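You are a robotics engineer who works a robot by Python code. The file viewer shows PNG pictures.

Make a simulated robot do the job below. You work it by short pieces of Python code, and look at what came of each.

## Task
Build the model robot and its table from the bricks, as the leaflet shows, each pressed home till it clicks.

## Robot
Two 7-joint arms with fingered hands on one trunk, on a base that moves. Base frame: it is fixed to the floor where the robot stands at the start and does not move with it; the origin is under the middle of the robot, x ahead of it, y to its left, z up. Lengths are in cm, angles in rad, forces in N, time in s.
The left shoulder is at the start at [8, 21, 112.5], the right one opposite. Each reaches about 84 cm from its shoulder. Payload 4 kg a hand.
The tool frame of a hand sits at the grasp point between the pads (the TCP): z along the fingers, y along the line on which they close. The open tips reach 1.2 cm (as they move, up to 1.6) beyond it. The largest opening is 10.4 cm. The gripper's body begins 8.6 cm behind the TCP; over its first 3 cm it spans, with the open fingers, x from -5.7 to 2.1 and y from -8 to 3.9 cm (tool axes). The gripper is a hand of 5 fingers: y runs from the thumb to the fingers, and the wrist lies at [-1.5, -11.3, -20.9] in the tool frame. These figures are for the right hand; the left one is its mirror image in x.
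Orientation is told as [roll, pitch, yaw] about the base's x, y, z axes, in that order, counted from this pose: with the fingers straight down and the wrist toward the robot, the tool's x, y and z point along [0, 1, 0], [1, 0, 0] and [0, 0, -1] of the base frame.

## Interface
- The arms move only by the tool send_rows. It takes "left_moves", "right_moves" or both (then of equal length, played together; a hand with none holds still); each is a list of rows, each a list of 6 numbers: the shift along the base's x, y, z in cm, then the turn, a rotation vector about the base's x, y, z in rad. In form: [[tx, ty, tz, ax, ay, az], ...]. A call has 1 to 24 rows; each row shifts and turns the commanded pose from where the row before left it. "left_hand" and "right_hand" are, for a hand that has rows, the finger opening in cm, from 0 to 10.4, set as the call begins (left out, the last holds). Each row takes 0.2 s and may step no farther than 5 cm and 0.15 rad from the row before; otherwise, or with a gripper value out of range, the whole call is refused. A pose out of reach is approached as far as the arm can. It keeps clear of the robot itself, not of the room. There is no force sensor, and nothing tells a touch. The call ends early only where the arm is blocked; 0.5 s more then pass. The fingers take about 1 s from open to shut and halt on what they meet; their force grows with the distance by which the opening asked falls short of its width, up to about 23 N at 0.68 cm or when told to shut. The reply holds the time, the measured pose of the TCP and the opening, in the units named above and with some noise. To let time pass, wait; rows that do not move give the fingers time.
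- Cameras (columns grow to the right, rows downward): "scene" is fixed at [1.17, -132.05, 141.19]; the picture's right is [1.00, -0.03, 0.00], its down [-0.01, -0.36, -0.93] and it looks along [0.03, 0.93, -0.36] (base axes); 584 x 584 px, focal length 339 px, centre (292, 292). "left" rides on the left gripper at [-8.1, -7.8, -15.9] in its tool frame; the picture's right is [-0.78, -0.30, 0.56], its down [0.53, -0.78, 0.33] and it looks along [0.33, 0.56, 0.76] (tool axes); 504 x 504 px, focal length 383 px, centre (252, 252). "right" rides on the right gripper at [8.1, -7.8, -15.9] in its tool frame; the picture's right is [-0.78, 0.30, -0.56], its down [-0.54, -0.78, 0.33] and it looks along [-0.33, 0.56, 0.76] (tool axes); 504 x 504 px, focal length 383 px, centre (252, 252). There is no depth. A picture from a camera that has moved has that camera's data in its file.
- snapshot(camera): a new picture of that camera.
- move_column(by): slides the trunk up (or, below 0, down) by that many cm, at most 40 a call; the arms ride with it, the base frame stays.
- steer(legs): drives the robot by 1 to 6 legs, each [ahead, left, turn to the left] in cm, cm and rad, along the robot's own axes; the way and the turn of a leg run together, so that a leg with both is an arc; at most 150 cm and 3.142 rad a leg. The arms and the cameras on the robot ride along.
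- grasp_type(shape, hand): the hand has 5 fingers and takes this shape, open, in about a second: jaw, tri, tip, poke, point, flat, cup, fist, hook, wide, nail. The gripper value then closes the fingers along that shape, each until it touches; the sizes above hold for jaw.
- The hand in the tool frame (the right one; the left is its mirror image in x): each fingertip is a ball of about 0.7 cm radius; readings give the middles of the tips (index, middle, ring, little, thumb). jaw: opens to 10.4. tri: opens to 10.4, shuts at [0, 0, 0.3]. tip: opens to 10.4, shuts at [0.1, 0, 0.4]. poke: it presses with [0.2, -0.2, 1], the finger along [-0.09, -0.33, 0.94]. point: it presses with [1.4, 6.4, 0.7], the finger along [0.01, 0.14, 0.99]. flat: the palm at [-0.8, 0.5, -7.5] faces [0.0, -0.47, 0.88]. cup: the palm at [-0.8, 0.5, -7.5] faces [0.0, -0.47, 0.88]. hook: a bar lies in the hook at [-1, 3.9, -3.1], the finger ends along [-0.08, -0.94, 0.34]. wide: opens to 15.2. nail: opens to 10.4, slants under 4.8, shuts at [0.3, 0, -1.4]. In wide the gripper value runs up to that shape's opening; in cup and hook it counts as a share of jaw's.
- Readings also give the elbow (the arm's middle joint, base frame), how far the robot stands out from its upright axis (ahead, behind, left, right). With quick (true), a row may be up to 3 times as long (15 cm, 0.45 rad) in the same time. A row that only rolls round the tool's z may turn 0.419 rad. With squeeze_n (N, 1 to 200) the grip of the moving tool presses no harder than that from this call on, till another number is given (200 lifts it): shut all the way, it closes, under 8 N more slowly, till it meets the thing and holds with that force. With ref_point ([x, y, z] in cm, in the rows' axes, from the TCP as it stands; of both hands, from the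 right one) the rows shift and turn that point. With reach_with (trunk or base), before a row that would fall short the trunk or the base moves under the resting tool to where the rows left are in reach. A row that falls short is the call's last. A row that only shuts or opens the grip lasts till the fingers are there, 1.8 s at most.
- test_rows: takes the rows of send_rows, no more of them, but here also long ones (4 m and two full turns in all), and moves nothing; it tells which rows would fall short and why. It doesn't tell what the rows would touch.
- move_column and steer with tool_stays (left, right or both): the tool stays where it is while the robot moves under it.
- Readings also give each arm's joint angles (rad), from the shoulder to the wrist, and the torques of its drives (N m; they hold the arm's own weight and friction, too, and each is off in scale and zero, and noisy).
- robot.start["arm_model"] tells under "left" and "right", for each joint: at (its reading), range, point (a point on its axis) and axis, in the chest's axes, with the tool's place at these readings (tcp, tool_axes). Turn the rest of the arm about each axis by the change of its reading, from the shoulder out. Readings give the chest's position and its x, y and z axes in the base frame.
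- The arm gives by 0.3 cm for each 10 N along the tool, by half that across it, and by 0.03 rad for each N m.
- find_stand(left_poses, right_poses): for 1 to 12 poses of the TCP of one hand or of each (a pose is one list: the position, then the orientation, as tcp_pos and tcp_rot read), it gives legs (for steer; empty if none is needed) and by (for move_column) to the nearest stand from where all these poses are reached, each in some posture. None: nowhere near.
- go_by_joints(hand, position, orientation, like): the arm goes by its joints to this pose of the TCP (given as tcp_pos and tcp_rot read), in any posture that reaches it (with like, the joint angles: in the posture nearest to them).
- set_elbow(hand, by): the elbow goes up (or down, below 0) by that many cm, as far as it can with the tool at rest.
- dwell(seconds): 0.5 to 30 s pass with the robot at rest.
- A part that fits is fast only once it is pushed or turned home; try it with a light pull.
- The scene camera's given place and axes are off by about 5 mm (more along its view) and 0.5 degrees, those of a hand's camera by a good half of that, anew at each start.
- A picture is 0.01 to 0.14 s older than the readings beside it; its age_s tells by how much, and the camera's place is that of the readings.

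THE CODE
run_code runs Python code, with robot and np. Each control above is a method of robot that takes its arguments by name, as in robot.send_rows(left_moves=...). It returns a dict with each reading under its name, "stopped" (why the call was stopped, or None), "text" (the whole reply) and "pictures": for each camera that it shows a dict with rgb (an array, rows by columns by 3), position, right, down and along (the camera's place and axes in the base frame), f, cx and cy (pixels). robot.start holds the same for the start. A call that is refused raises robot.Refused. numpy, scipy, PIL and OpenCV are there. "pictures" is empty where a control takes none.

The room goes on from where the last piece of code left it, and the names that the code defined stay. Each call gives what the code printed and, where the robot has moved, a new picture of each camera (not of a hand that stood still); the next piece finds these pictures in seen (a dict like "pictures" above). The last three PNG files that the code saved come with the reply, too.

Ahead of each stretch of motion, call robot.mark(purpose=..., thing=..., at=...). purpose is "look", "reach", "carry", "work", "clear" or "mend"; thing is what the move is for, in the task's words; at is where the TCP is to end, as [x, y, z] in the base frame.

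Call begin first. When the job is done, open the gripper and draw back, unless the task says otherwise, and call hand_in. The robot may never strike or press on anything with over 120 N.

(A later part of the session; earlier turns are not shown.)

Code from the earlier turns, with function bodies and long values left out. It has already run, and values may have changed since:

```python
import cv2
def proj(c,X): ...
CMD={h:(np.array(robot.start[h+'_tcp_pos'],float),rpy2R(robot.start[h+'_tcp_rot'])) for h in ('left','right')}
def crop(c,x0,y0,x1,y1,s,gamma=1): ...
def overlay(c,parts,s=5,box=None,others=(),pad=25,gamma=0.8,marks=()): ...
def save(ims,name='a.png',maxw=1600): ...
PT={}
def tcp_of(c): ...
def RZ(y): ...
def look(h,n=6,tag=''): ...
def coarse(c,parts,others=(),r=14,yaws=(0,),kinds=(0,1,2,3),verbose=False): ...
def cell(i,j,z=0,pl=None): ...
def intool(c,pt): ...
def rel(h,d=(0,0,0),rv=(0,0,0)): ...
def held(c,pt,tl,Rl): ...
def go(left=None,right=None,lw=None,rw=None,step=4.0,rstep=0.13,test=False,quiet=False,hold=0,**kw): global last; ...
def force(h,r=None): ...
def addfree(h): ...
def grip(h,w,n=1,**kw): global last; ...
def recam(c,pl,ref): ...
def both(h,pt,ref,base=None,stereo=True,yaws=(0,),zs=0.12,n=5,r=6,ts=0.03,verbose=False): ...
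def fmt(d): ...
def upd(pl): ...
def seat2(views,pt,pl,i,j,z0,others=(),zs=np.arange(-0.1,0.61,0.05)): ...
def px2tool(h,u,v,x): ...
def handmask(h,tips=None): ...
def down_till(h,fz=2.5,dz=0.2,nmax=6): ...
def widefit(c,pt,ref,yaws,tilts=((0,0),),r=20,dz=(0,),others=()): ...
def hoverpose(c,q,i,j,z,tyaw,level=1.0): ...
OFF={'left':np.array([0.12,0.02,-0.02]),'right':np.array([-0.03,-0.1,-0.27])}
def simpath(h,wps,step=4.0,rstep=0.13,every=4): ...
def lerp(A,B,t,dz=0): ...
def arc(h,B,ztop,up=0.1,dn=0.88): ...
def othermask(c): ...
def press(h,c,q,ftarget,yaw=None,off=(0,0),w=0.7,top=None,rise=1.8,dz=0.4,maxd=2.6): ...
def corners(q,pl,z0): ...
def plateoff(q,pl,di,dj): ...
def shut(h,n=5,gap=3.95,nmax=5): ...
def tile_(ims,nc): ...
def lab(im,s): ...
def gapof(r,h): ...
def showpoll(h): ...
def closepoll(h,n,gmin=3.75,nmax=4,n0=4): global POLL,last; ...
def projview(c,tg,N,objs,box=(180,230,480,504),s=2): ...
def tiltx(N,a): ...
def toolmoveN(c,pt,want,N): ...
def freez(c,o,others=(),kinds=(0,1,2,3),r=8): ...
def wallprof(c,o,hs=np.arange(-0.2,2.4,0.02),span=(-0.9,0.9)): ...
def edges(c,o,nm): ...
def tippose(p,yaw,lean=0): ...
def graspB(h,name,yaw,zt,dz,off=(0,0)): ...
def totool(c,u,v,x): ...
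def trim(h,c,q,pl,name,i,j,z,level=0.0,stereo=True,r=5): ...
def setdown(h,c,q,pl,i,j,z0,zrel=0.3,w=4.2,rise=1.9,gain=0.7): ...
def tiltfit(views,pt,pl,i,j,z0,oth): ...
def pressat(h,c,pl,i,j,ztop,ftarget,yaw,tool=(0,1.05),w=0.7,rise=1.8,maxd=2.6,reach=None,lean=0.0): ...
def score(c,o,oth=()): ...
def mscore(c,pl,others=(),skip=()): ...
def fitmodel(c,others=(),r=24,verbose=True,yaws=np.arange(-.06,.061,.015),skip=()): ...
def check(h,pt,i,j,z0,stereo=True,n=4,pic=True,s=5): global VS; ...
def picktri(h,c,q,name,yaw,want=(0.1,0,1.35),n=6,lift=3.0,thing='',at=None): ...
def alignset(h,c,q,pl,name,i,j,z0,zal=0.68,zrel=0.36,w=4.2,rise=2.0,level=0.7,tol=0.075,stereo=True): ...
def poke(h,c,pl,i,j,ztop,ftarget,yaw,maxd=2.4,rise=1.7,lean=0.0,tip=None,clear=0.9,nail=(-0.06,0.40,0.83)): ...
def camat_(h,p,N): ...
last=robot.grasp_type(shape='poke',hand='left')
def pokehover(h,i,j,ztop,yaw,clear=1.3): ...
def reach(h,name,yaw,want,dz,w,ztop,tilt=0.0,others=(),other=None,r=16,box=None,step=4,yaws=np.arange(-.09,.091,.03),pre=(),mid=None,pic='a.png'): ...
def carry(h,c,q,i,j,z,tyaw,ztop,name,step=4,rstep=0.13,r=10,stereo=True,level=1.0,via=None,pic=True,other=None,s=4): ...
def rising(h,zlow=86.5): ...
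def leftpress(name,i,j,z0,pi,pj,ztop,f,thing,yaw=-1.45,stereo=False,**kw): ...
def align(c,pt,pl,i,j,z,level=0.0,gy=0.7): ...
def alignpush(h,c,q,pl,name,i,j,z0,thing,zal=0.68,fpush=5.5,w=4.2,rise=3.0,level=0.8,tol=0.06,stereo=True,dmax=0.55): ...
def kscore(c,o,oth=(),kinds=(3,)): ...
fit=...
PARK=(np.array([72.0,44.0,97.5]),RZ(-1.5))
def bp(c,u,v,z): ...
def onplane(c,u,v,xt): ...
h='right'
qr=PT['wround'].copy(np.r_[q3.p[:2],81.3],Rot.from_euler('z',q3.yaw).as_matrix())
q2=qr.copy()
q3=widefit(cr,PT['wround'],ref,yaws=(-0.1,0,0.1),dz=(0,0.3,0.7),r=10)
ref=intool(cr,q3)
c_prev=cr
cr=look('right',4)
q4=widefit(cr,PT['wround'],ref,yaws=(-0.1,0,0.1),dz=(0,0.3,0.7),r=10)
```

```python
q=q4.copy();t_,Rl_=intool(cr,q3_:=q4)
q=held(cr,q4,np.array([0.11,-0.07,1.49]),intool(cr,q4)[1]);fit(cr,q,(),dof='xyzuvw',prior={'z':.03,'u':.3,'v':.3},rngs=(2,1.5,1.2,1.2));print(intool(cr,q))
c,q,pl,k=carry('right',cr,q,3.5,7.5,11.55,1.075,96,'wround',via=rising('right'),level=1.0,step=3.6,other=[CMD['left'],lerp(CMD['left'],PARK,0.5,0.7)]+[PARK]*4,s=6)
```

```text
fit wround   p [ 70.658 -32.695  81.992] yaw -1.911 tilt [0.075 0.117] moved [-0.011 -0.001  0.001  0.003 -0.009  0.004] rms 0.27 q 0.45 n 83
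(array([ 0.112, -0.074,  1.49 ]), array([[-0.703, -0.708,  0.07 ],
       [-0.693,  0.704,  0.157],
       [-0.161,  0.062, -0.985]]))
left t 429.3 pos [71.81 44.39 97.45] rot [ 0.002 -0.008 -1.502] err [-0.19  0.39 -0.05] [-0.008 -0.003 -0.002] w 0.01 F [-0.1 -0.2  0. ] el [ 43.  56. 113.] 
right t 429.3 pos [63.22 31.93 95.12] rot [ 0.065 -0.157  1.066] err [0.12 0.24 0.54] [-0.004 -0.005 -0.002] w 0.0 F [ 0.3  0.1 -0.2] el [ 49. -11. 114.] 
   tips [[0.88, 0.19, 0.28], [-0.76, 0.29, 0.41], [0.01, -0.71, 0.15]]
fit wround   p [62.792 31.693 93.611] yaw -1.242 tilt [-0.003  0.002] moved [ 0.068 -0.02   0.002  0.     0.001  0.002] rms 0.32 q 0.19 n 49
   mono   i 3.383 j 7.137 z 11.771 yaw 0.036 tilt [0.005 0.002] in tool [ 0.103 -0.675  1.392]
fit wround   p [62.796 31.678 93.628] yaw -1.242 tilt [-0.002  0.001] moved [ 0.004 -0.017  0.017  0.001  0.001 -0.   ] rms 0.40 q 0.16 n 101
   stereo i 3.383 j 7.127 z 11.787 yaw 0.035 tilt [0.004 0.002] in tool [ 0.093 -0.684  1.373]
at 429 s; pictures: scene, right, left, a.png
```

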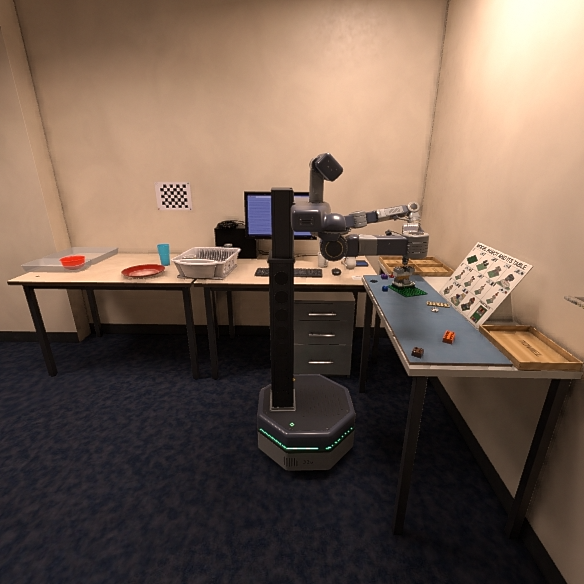

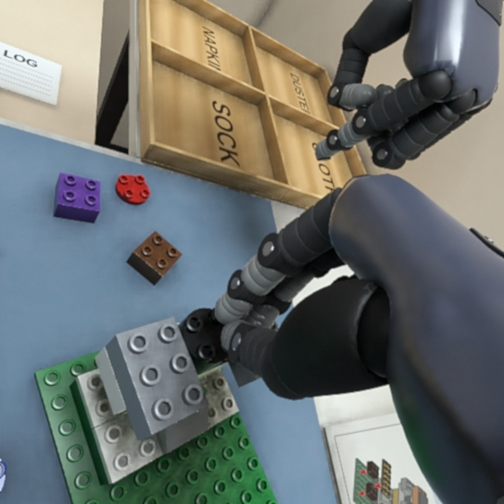

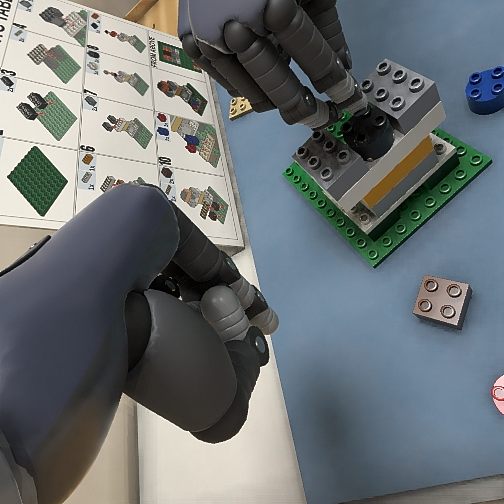

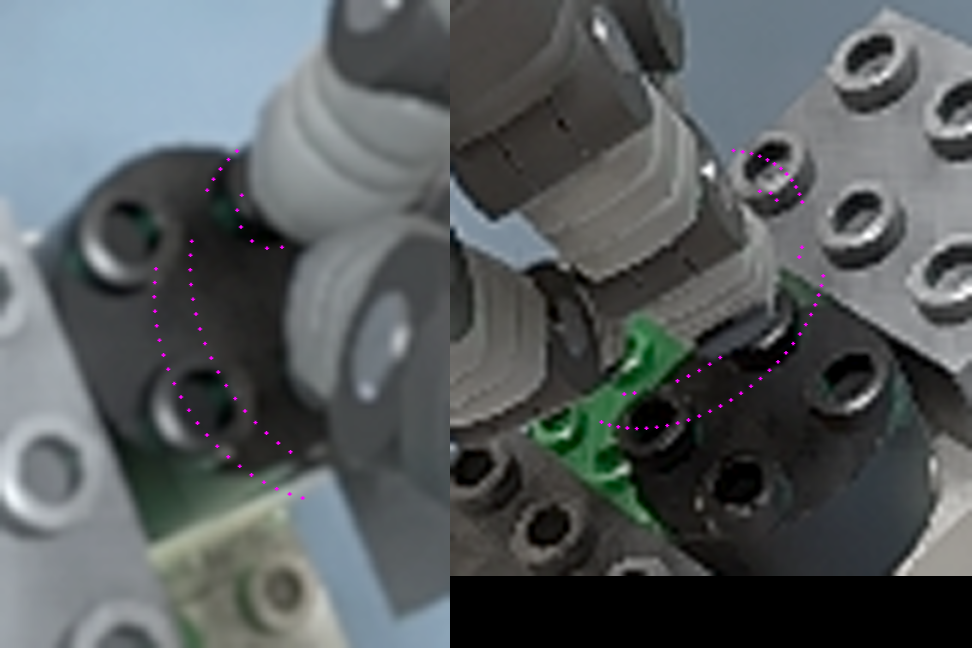

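```python
ss=[robot.snapshot(camera='scene')['pictures']['scene'] for _ in range(10)];sc=dict(ss[0]);sc['rgb']=np.mean([x['rgb'] for x in ss],0).astype(np.uint8)
save([crop(sc,380,260,490,365,9)],'a.png',2000)
cl=look('left',5);save([crop(cl,180,0,340,160,6,.8)],'b.png',2000)
print(bp(sc,434,309,81.9),bp(sc,437,304,82.0),bp(sc,449,336,83))
```

```text
[66.785  1.151 81.9  ] [70.369  6.403 82.   ] [ 60.812 -25.342  83.   ]
at 429 s; pictures: a.png, b.png
```

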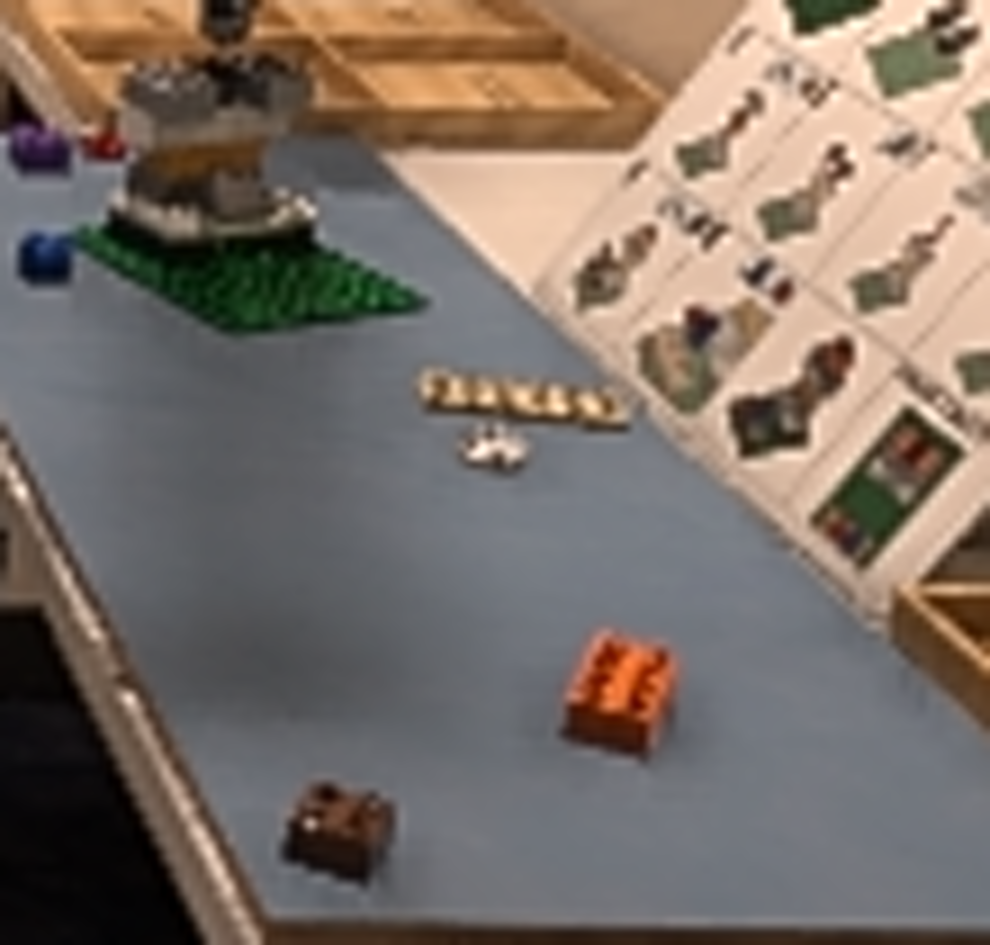

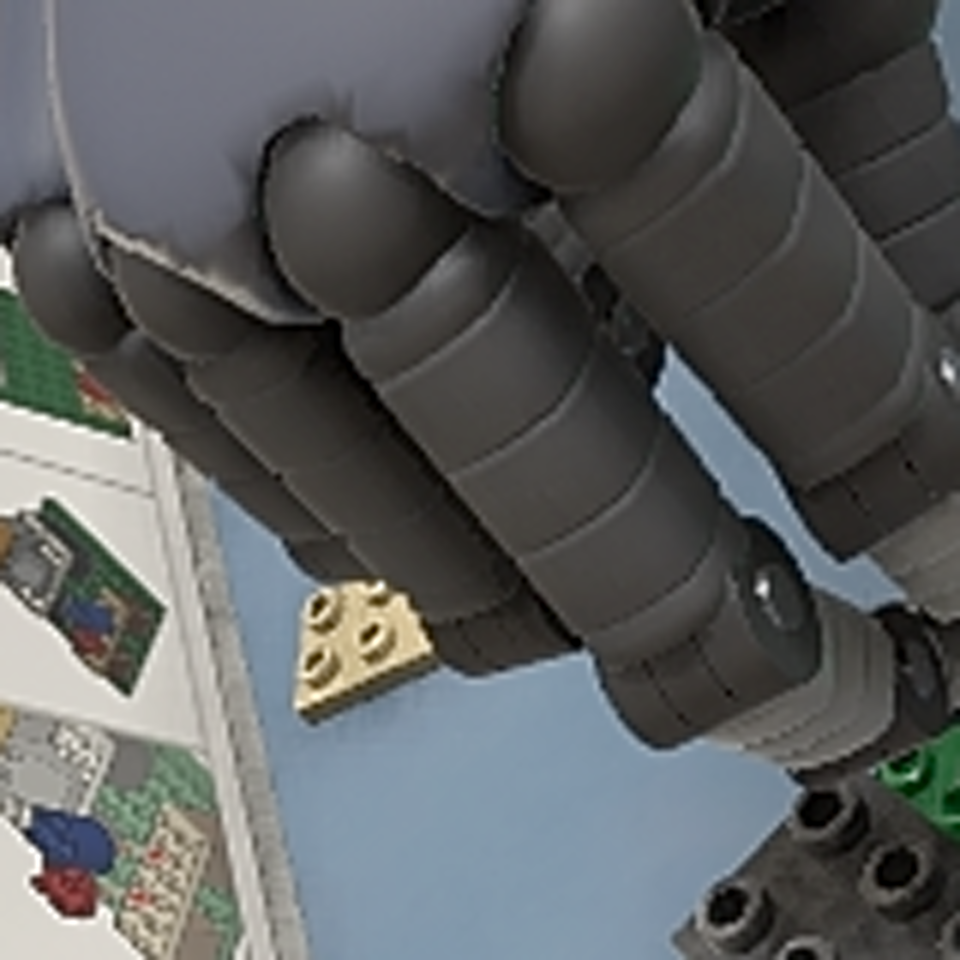

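```python
robot.mark(purpose='mend',thing='white round plate',at=[67.6,1.5,80.7])
B=(np.array([67.6,1.5,85.2])+OFF['right'],RZ(0.8));A=CMD['right']
m1=lerp(A,B,0.3);m1[0][2]=95.6;m2=lerp(A,B,0.8);m2[0][2]=89.5
go(right=[m1,m2,B],rw=4.2)
last=robot.grasp_type(shape='nail',hand='right')
go(right=[rel('right',(0,0,-1.2))],rw=4.2,step=0.4,hold=1);print(np.array(last['right_fingertips'])[[0,1,4]].tolist())
cr=look('right',5);qr=PT['wround'].copy(np.array([67.6,1.5,81.3]));coarse(cr,qr,(),40,np.arange(-.8,.8,.08));fit(cr,qr,(),dof='xyw',rngs=(3,2,1.5,1.2,1.2));print(intool(cr,qr)[0])
save([overlay(cr,[qr],4,(110,220,350,460),gamma=.8)],'a.png',2000)
```

```text
right t 431.8 pos [67.86  1.58 85.57] rot [-0.004  0.005  0.801] err [0.13 0.38 0.64] [-0.006  0.001  0.001] w 4.01 F [ 0.5  0.1 -0.8] el [ 40. -29. 111.] 
right t 434.0 pos [67.61  1.47 84.09] rot [-0.005  0.005  0.801] err [-0.12  0.27  0.36] [-0.007 -0.     0.001] w 5.01 F [ 0.5  0.2 -0.5] el [ 40. -29. 110.] 
[[0.05, 2.97, -1.2], [-0.9, -0.37, -4.82], [-0.05, -3.18, -1.23]]
fit wround   p [67.229  1.396 81.3  ] yaw -2.653 tilt [0. 0.] moved [ 0.     0.011 -0.03 ] rms 0.39 q 0.33 n 119
[ 0.253 -0.135  3.043]
at 434 s; pictures: scene, right, a.png
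```

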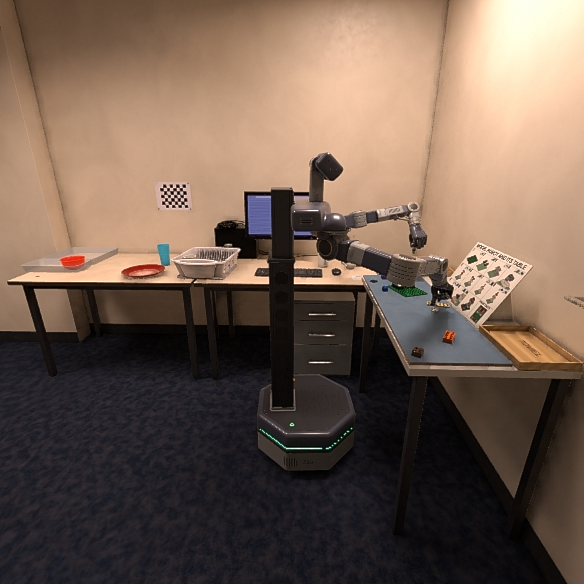

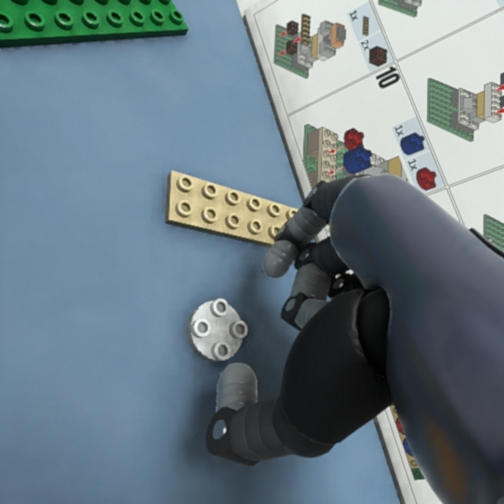

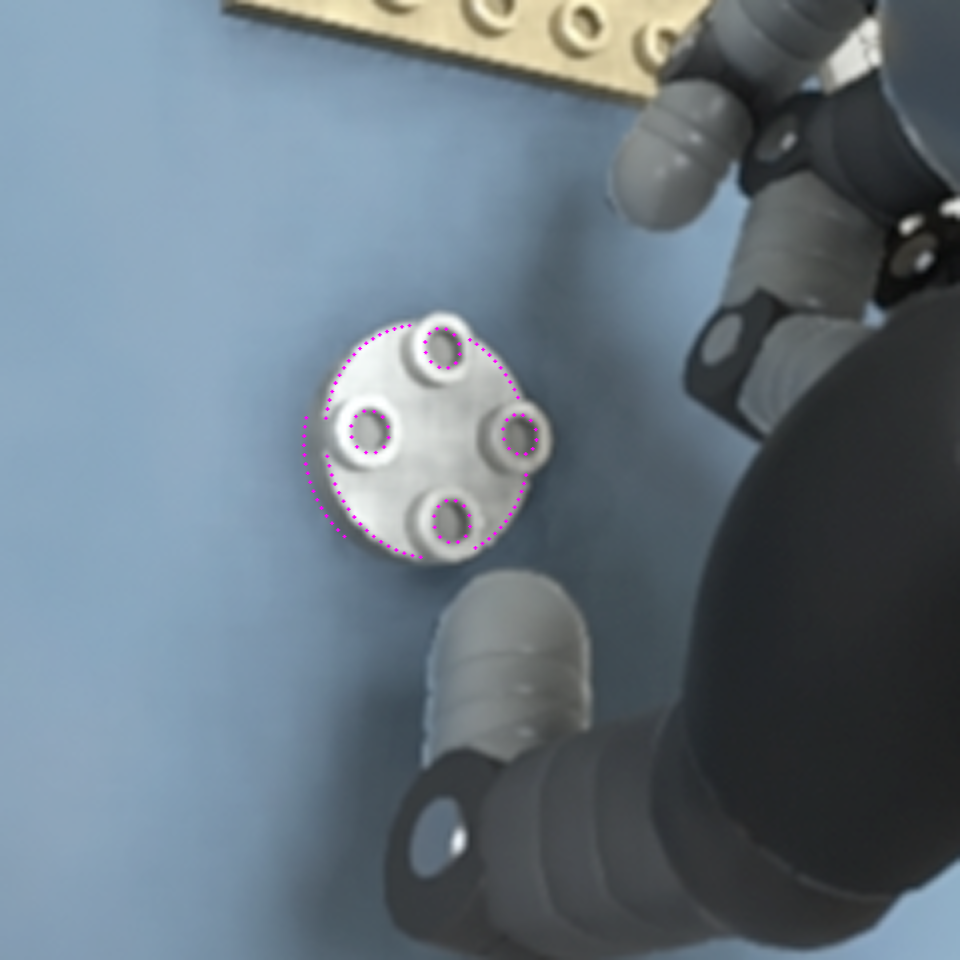

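```python
PT['wround']=qr.copy();yw=qr.yaw+np.pi/4+np.pi;N=tiltx(RZ(yw),-0.04);print(yw)
W=toolmoveN(cr,qr,(0.19,-0.1,-0.65),N)
go(right=[(W[0]+[0,0,2.0],W[1]),(W[0]+[0,0,0.4],W[1])],step=1.0,hold=1);print(np.array(last['right_fingertips'])[[0,1,4]].tolist())
cr=look('right',6);coarse(cr,qr,(),8,np.arange(-.1,.11,.05));fit(cr,qr,(),dof='xyw',rngs=(2,1.5,1.2,1.2));print(intool(cr,qr))
save([overlay(cr,[qr],5,(170,230,350,440),gamma=.8)],'a.png',2000)
```

```text
1.2743225023057216
right t 435.7 pos [67.47  1.82 80.92] rot [ 0.003 -0.04   1.272] err [-0.2   0.5   0.48] [-0.006 -0.001 -0.002] w 4.27 F [ 0.1  0.1 -0.3] el [ 41. -27. 104.] 
[[0.13, 2.84, -1.36], [-0.94, -0.41, -4.69], [0.1, -2.91, -1.49]]
fit wround   p [67.361  1.527 81.3  ] yaw -2.681 tilt [0. 0.] moved [-0.032  0.001  0.022] rms 0.29 q 0.40 n 106
(array([ 0.084, -0.242, -0.269]), array([[ 0.726, -0.688,  0.005],
       [-0.687, -0.725,  0.042],
       [-0.025, -0.033, -0.999]]))
at 436 s; pictures: scene, right, a.png
```

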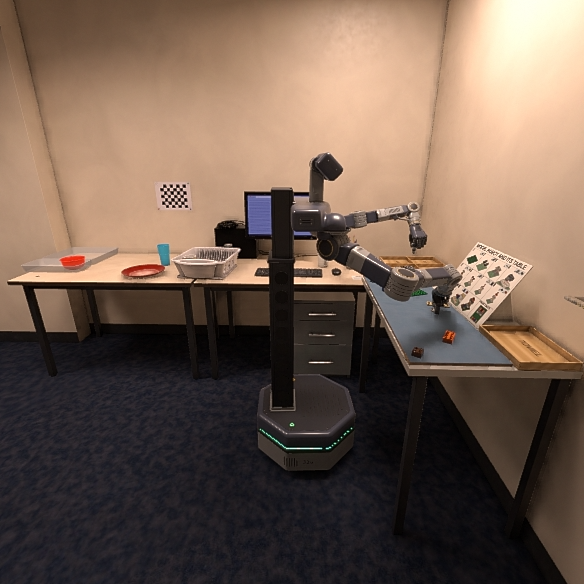

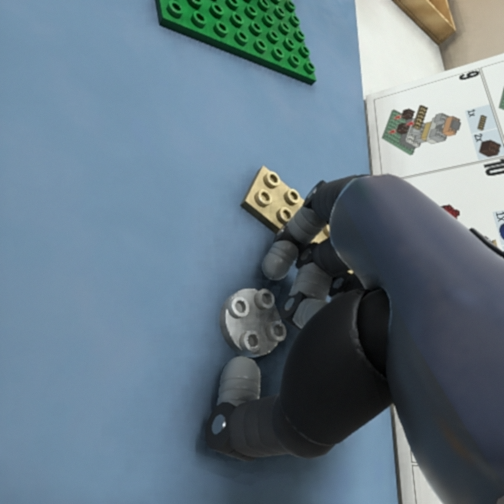

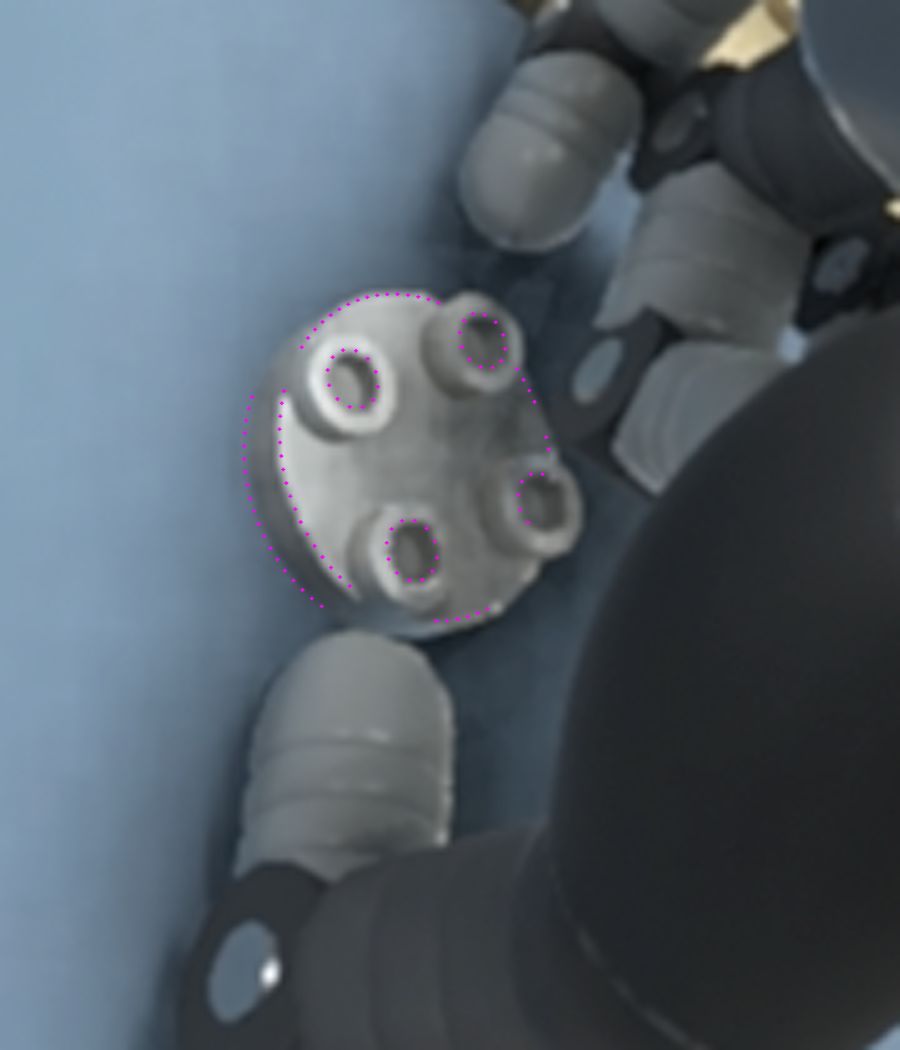

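```python
def tipcircles(c,h,box,s,tips=None,rads=(.7,)):
    im=crop(c,*box,s,.7).copy();p_,M_=tcp_of(c);tips=np.array(last[h+'_fingertips']) if tips is None else tips
    for t in tips[[0,4]]:
        X=p_+M_@t;u=(proj(c,X)+0.5-box[:2])*s;d=X-np.array(c['position']);d/=np.linalg.norm(d);a=np.cross(d,[0,0,1.]);a/=np.linalg.norm(a);b=np.cross(d,a)
        for r_ in rads:
            for th in np.linspace(0,6.28,40):
                v=(proj(c,X+r_*(a*np.cos(th)+b*np.sin(th)))+0.5-box[:2])*s;cv2.circle(im,(int(v[0]),int(v[1])),1,(255,0,255),-1)
        cv2.circle(im,(int(u[0]),int(u[1])),2,(255,255,0),-1)
    return im
save([tipcircles(cr,'right',np.array([200,220,330,430]),6)],'a.png',2000)
```

```text
at 436 s; pictures: a.png
```

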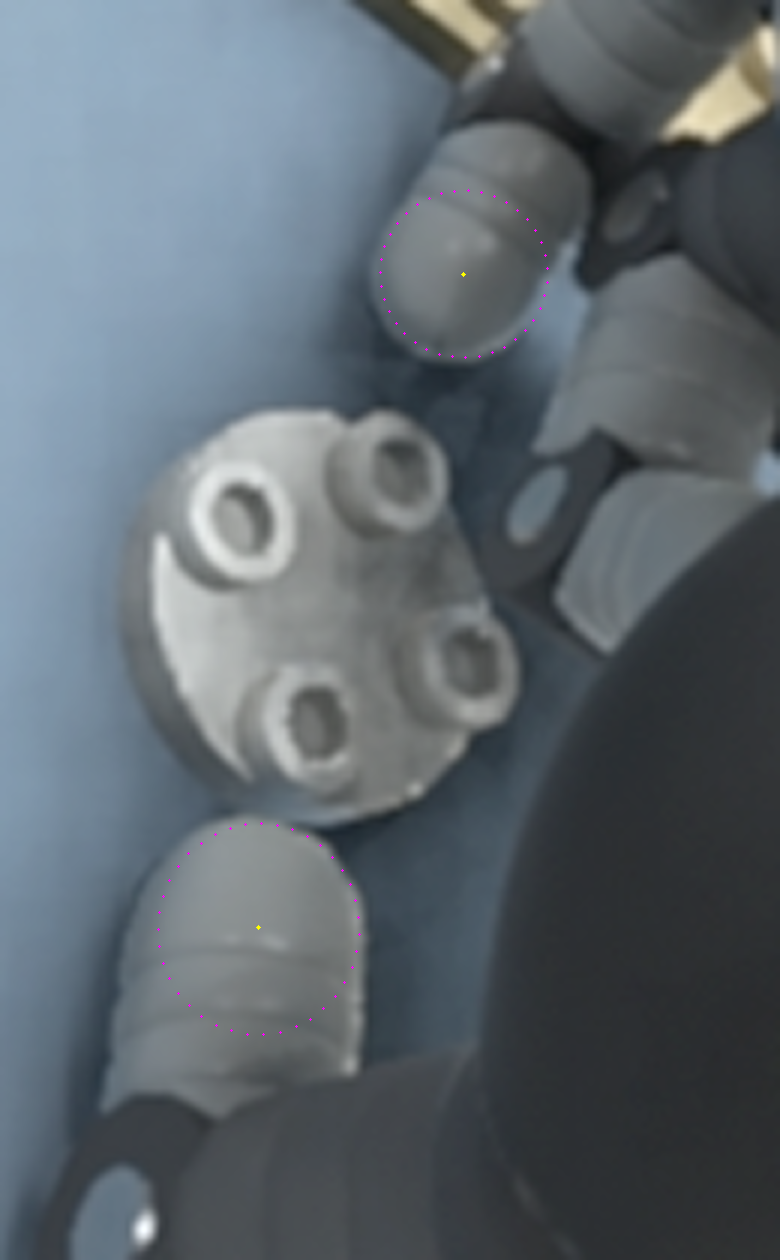

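```python
addfree(h);yw=qr.yaw+np.pi/4+np.pi;N=tiltx(RZ(yw),-0.04)
W=toolmoveN(cr,qr,(0.23,-0.1,-0.62),N)
go(right=[(W[0]+[0,0,0.2],W[1]),W],step=0.2,hold=1)
if force(h)[2]<1.0: go(right=[rel(h,(0,0,-0.12))])
print(np.array(last['right_fingertips'])[[0,4]].tolist())
cr=look('right',6);fit(cr,qr,(),dof='xyw',rngs=(3,2,1.5,1.2,1.2));print(intool(cr,qr))
```

```text
right t 436.9 pos [67.7   1.57 80.57] rot [-0.001 -0.039  1.246] err [-0.08  0.42  0.49] [-0.005 -0.    -0.001] w 4.27 F [-0.9 -1.3  3.7] el [ 40. -27. 104.] 
[[0.13, 2.84, -1.36], [0.1, -2.91, -1.49]]
fit wround   p [67.461  1.499 81.3  ] yaw -2.678 tilt [0. 0.] moved [ 0.101 -0.028  0.003] rms 0.32 q 0.35 n 113
(array([ 0.398, -0.126, -0.665]), array([[ 0.706, -0.708, -0.002],
       [-0.708, -0.705,  0.038],
       [-0.029, -0.025, -0.999]]))
at 437 s; pictures: scene, right
```

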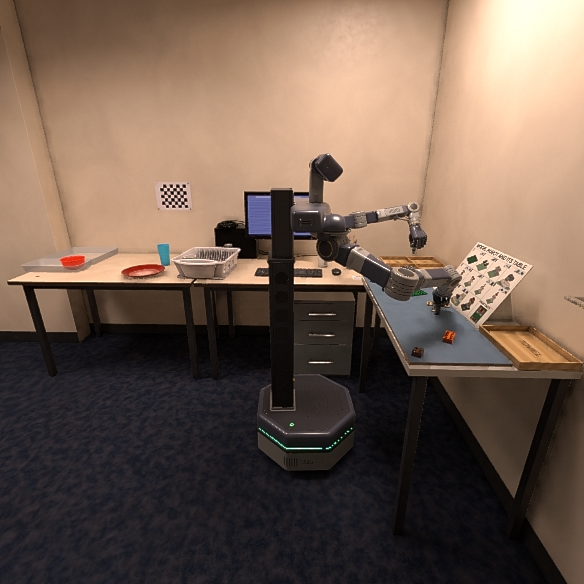

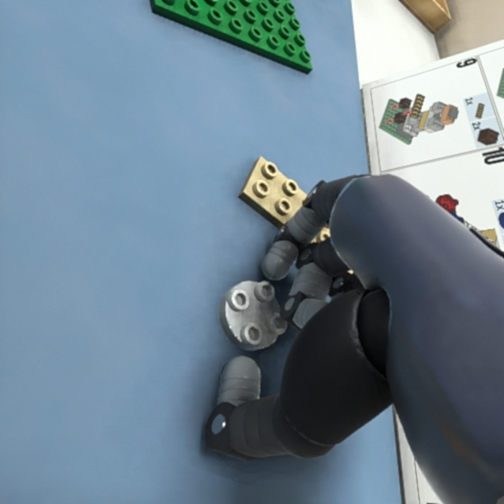

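```python
go(right=[rel(h,N@np.array([0.14,0,0])+[0,0,0.1])],hold=1)
cr=look('right',6);fit(cr,qr,(),dof='xyw',rngs=(3,2,1.5,1.2,1.2));print(intool(cr,qr))
```

```text
right t 437.4 pos [67.62  1.56 80.58] rot [-0.001 -0.04   1.246] err [-0.03  0.37  0.4 ] [-0.004 -0.001 -0.001] w 4.27 F [ 0.7 -0.3  2.1] el [ 40. -27. 104.] 
fit wround   p [67.363  1.451 81.3  ] yaw -2.670 tilt [0. 0.] moved [-0.098 -0.048  0.008] rms 0.30 q 0.36 n 108
(array([ 0.262, -0.11 , -0.642]), array([[ 0.701, -0.713, -0.001],
       [-0.712, -0.701,  0.039],
       [-0.028, -0.026, -0.999]]))
at 437 s; pictures: scene
```

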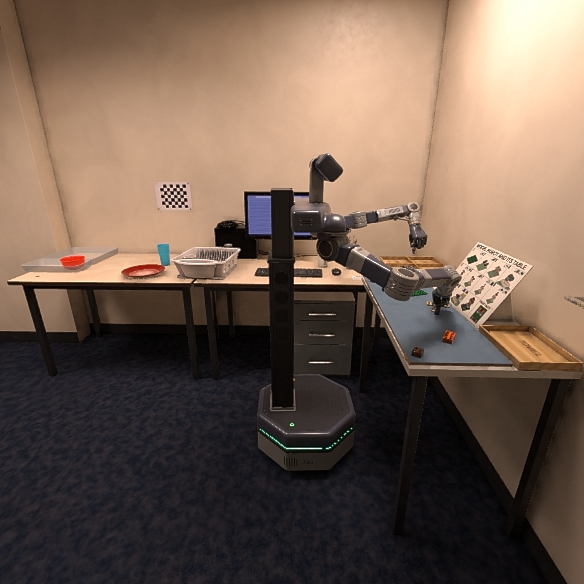

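```python
closepoll(h,4,gmin=3.9,nmax=3,n0=4);showpoll(h)
cr=look('right',4);q2=qr.copy();coarse(cr,q2,(),8,np.arange(-.2,.21,.05));fit(cr,q2,(),dof='xyzuvw',prior={'z':.1,'u':.1,'v':.1},rngs=(2,1.5,1.2,1.2));print(intool(cr,q2))
save([crop(x[3],200,230,330,420,4,.7) for x in POLL[-3:]],'b.png',2000)
save([overlay(cr,[q2],6,(200,230,330,420),gamma=.7)],'a.png',2000)
```

```text
t 439.7 gap 4.34 z 80.53 F [-0.9 -2.   4. ] [[0.22, 2.03, -1.39], [0.15, -2.31, -1.58]]
  t 440.0 gap 4.34 z 80.53 F [-0.2 -1.4  2.9] [[0.22, 2.03, -1.39], [0.15, -2.31, -1.58]]
fit wround   p [67.47   1.343 81.303] yaw -2.628 tilt [-0.022 -0.003] moved [ 0.035 -0.026  0.003  0.003 -0.022 -0.008] rms 0.28 q 0.43 n 73
(array([ 0.152, -0.173, -0.613]), array([[ 0.67 , -0.742,  0.017],
       [-0.742, -0.669,  0.03 ],
       [-0.011, -0.033, -0.999]]))
at 440 s; pictures: scene, right, b.png, a.png
```

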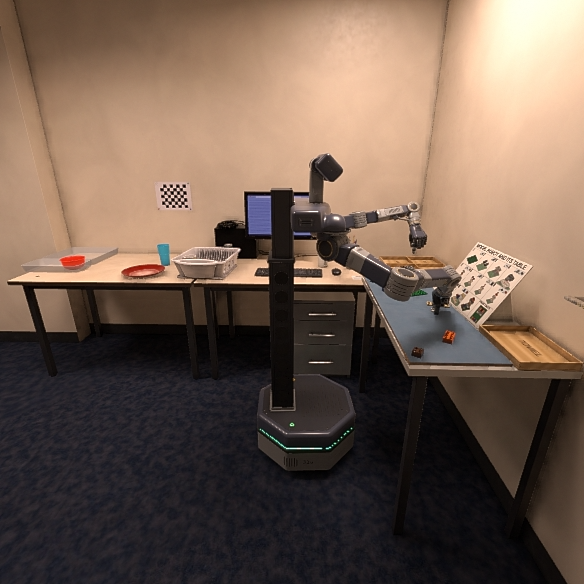

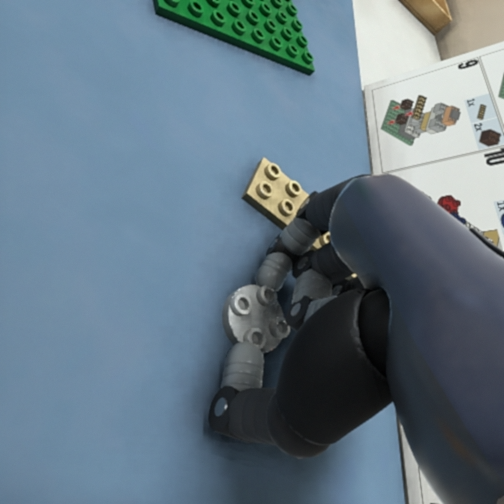

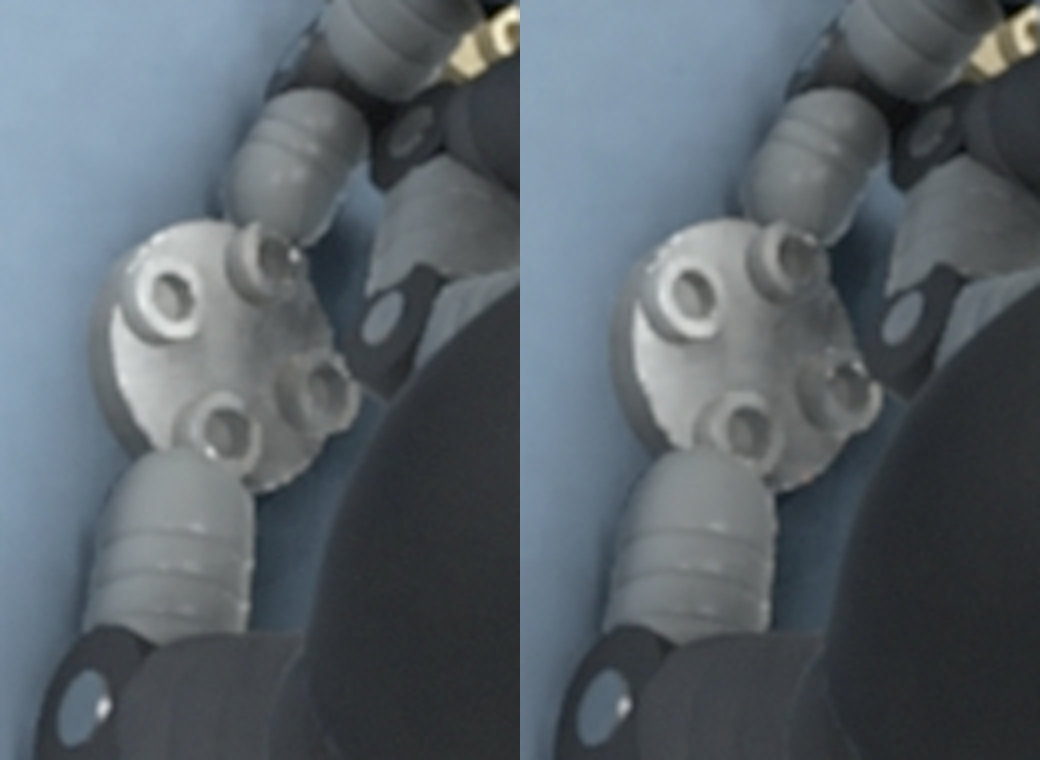

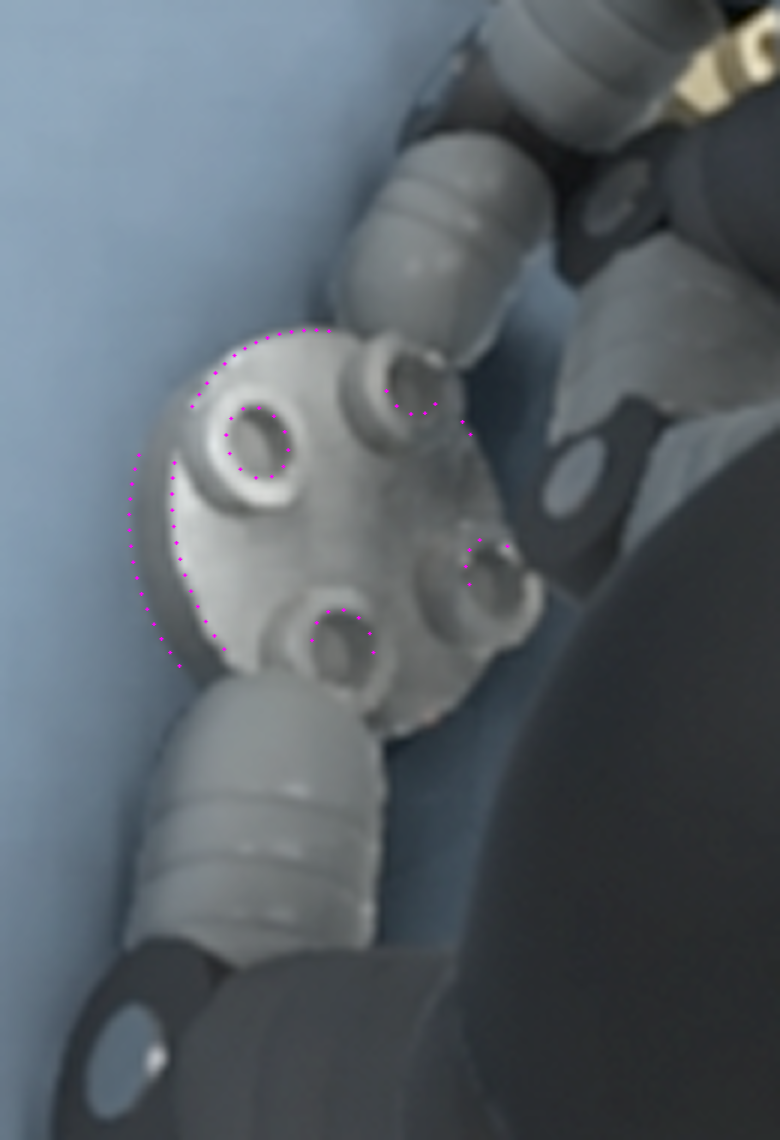

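```python
ref=intool(cr,q2);c_prev=cr
robot.mark(purpose='carry',thing='white round plate',at=[float(v) for v in cell(3.5,7.5,10.24-0.6)])
go(right=[rel(h,(0,0,1.1))],step=0.55,hold=2);print(np.array(last['right_fingertips'])[[0,4]].tolist())
cr=look('right',4);q3=widefit(cr,PT['wround'].copy(q2.p,q2.R),ref,yaws=(-0.1,0,0.1),dz=(0,0.4,1.0),r=10)
save([crop(c_prev,200,230,330,420,6,.7),overlay(cr,[q3],6,(200,230,330,420),gamma=.7)],'a.png',2000)
```

```text
right t 441.2 pos [67.64  1.41 81.3 ] rot [-0.001 -0.042  1.246] err [-0.01  0.22  0.02] [-0.002 -0.001 -0.001] w 2.75 F [-0.1  0.3 -0.7] el [ 40. -27. 104.] 
[[0.22, 2.03, -1.39], [0.15, -2.31, -1.58]]
  score 0.45 in tool [ 0.174 -0.21  -0.632] yaw -2.636 tilt [-0.029  0.011] z 82.21
  score 0.43 in tool [ 0.073 -0.08  -0.409] yaw -2.631 tilt [-0.039 -0.002] z 82.0
  score 0.34 in tool [-0.231  0.364  0.301] yaw -2.646 tilt [-0.062 -0.076] z 81.31
at 441 s; pictures: scene, right, a.png
```

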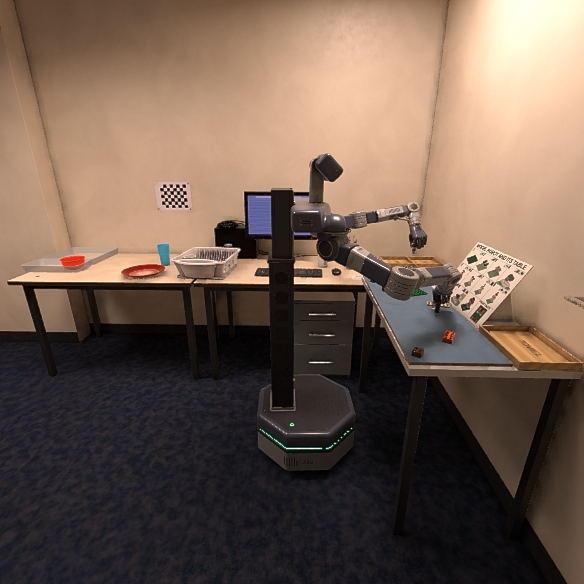

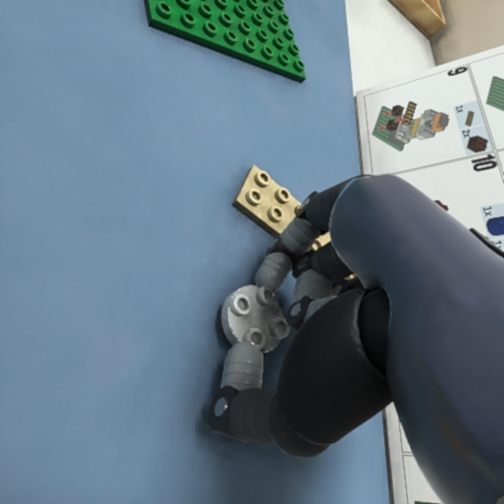

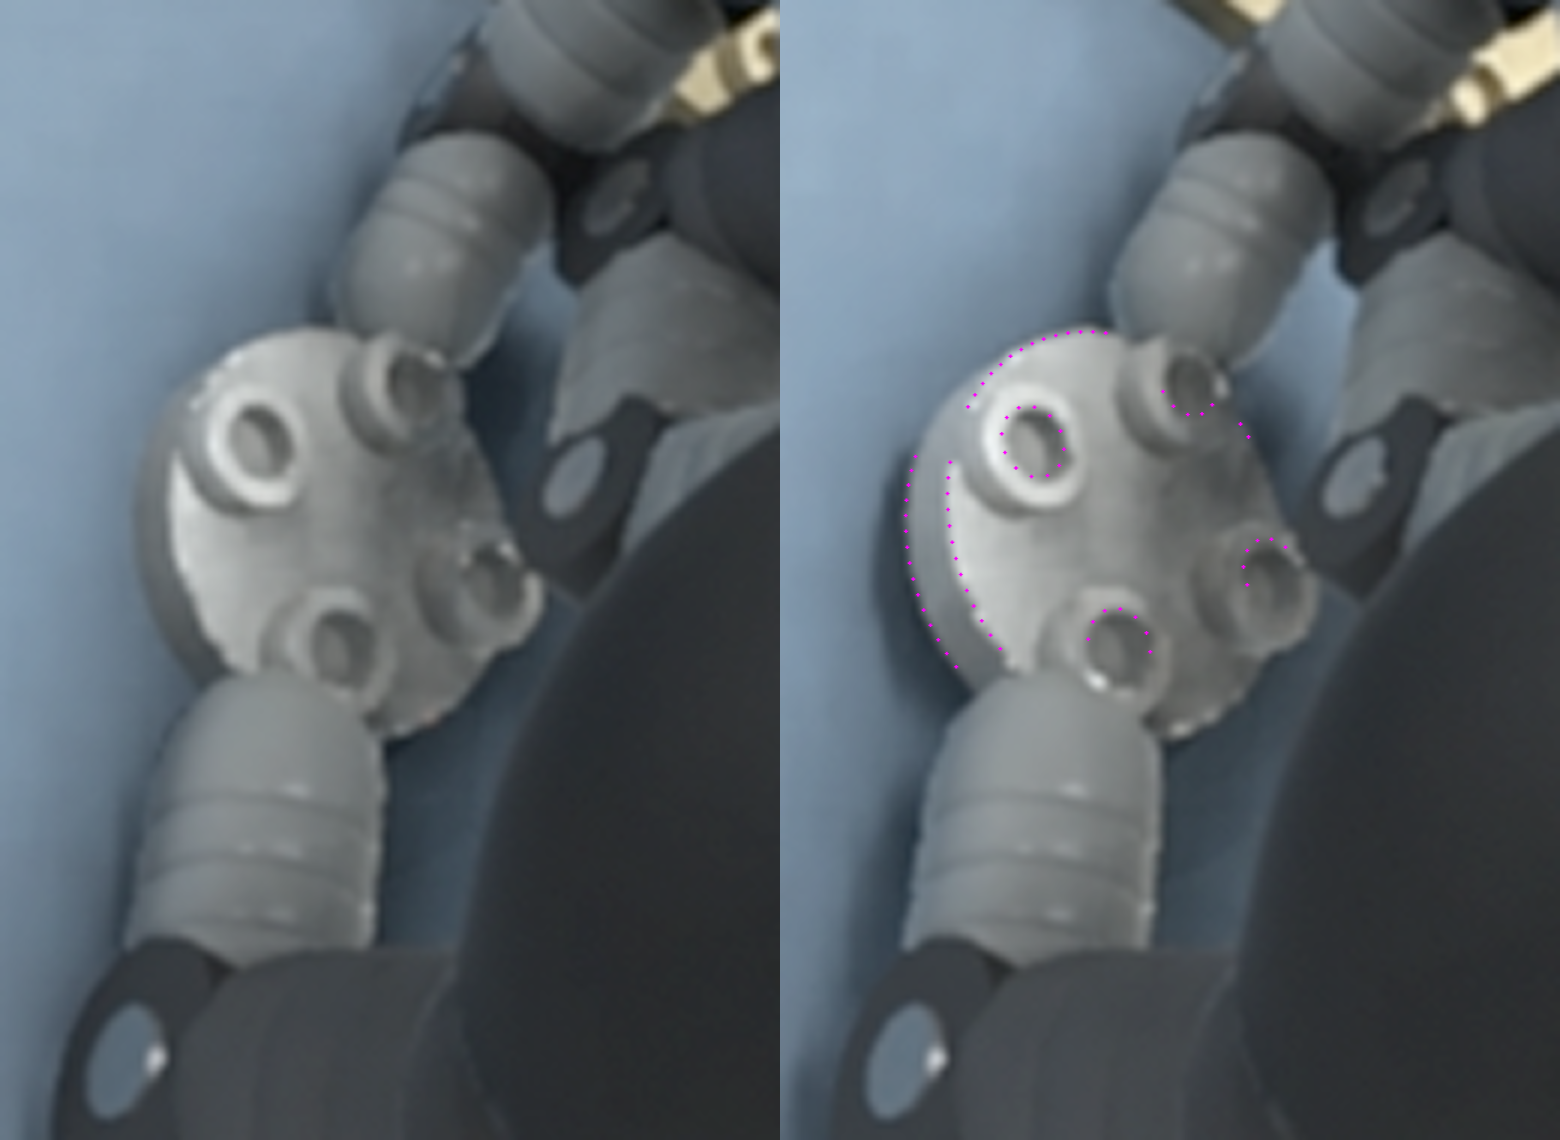

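```python
c,q,pl,k=carry('right',cr,q3,3.5,7.5,11.45,1.075,96,'wround',via=rising('right'),level=0.7,step=3.0,s=6)
```

```text
right t 445.3 pos [63.16 32.34 92.62] rot [ 0.021 -0.031  1.037] err [-0.02  0.19  0.24] [ 0.    -0.001  0.002] w 2.75 F [ 0.7 -0.  -0.5] el [ 50.  -8. 115.] 
   tips [[0.22, 2.03, -1.39], [-0.93, -0.37, -5.55], [0.15, -2.31, -1.58]]
fit wround   p [62.878 32.182 93.456] yaw -2.846 tilt [-0.007  0.012] moved [ 0.015 -0.028 -0.001  0.003 -0.002  0.002] rms 0.32 q 0.34 n 74
   mono   i 3.546 j 7.480 z 11.448 yaw 0.003 tilt [0.015 0.002] in tool [ 0.147 -0.224 -0.632]
fit wround   p [62.886 32.192 93.429] yaw -2.848 tilt [-0.004  0.008] moved [ 0.01   0.008 -0.027  0.004  0.003 -0.002] rms 0.30 q 0.39 n 146
   stereo i 3.553 j 7.484 z 11.421 yaw 0.002 tilt [0.011 0.001] in tool [ 0.144 -0.212 -0.605]
at 445 s; pictures: scene, right, a.png
```

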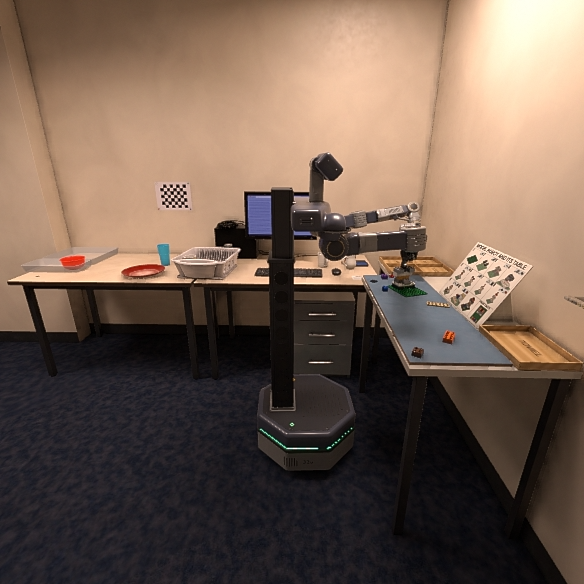

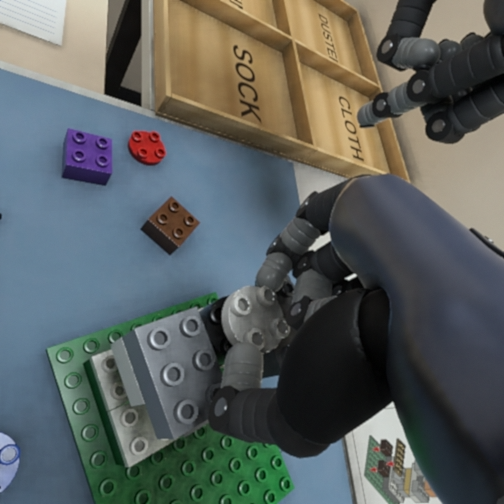

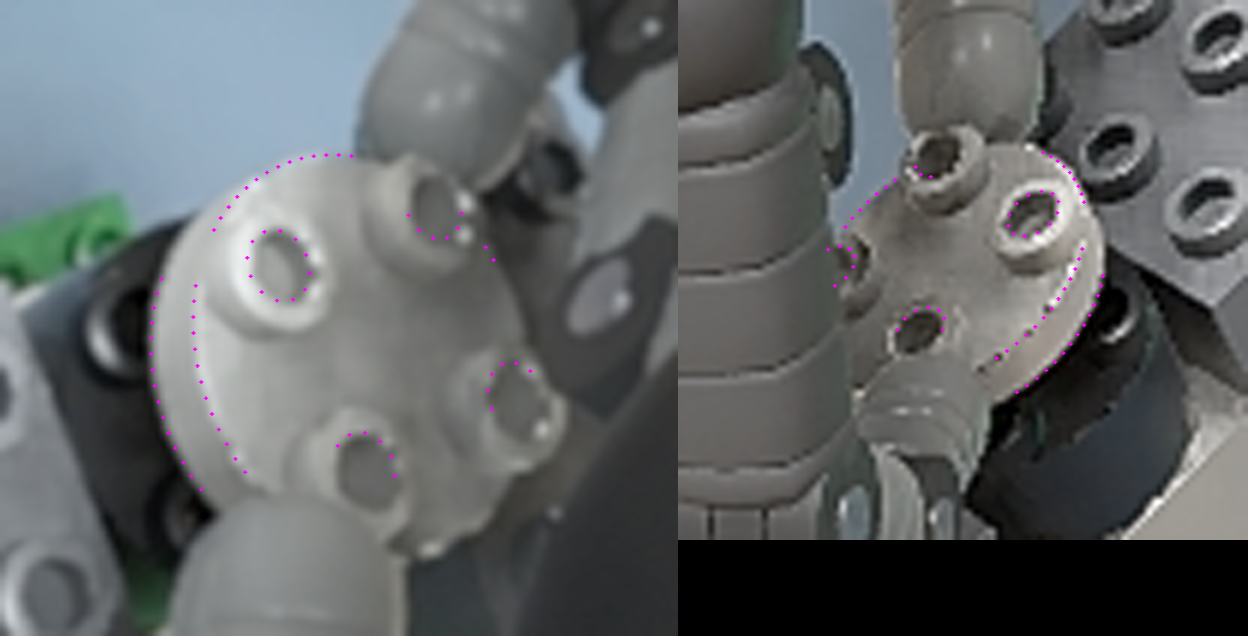

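```python
c,q,pl,z=alignset('right',c,q,pl,'wround',3.5,7.5,10.24,zal=0.68,zrel=0.36,w=3.7,rise=2.2,level=0.7,tol=0.06)
```

```text
right t 446.0 pos [63.09 32.38 92.15] rot [ 0.02  -0.03   1.037] err [-0.    0.23  0.27] [-0.008 -0.004  0.003] w 2.75 F [ 0.4  0.2 -0.4] el [ 50.  -8. 115.] 
fit wround   p [62.778 32.249 92.817] yaw -2.844 tilt [-0.005  0.008] moved [ 0.007  0.004  0.001  0.002 -0.001  0.002] rms 0.30 q 0.38 n 74
   mono   i 3.543 j 7.532 z 10.923 yaw 0.004 tilt [0.01  0.002] in tool [ 0.14  -0.203 -0.606]
fit wround   p [62.766 32.246 92.829] yaw -2.852 tilt [-0.004  0.005] moved [-0.011 -0.005  0.012  0.003  0.    -0.008] rms 0.30 q 0.40 n 148
   stereo i 3.536 j 7.532 z 10.935 yaw -0.004 tilt [0.007 0.002] in tool [ 0.149 -0.211 -0.618]
right t 446.6 pos [62.92 32.35 91.81] rot [ 0.022 -0.031  1.037] err [-0.14  0.24  0.27] [-0.006 -0.003  0.003] w 2.75 F [ 0.4  0.8 -0.5] el [ 50.  -8. 115.] 
right t 447.8 pos [62.94 32.34 91.8 ] rot [ 0.021 -0.029  1.036] err [-0.12  0.23  0.26] [-0.008 -0.003  0.002] w 3.59 F [ 0.3 -0.2  0.4] el [ 50.  -8. 115.] 
right t 449.0 pos [62.96 32.31 94.09] rot [ 0.023 -0.031  1.036] err [-0.1   0.2   0.35] [-0.006 -0.002  0.002] w 3.58 F [ 0.5  0.4 -0.4] el [ 50.  -8. 116.] 
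   base(left) [64.35 27.78 81.21] yaw 1.862 score 0.46
   base(right) [64.16 27.63 81.26] yaw 1.862 score 0.42
fit wround   p [62.753 32.253 92.501] yaw -2.850 tilt [-0.035  0.029] moved [-0.024  0.014  0.045  0.012  0.038 -0.   ] rms 0.30 q 0.42 n 194
    i 3.475 j 7.522 z 10.643 yaw 0.001 tilt [0.038 0.027] 
    corners {'i4.5 j8.5': 0.39, 'i4.5 j6.5': 0.51, 'i2.5 j8.5': 0.3, 'i2.5 j6.5': 0.42}
at 449 s; pictures: scene, right, a.png
```

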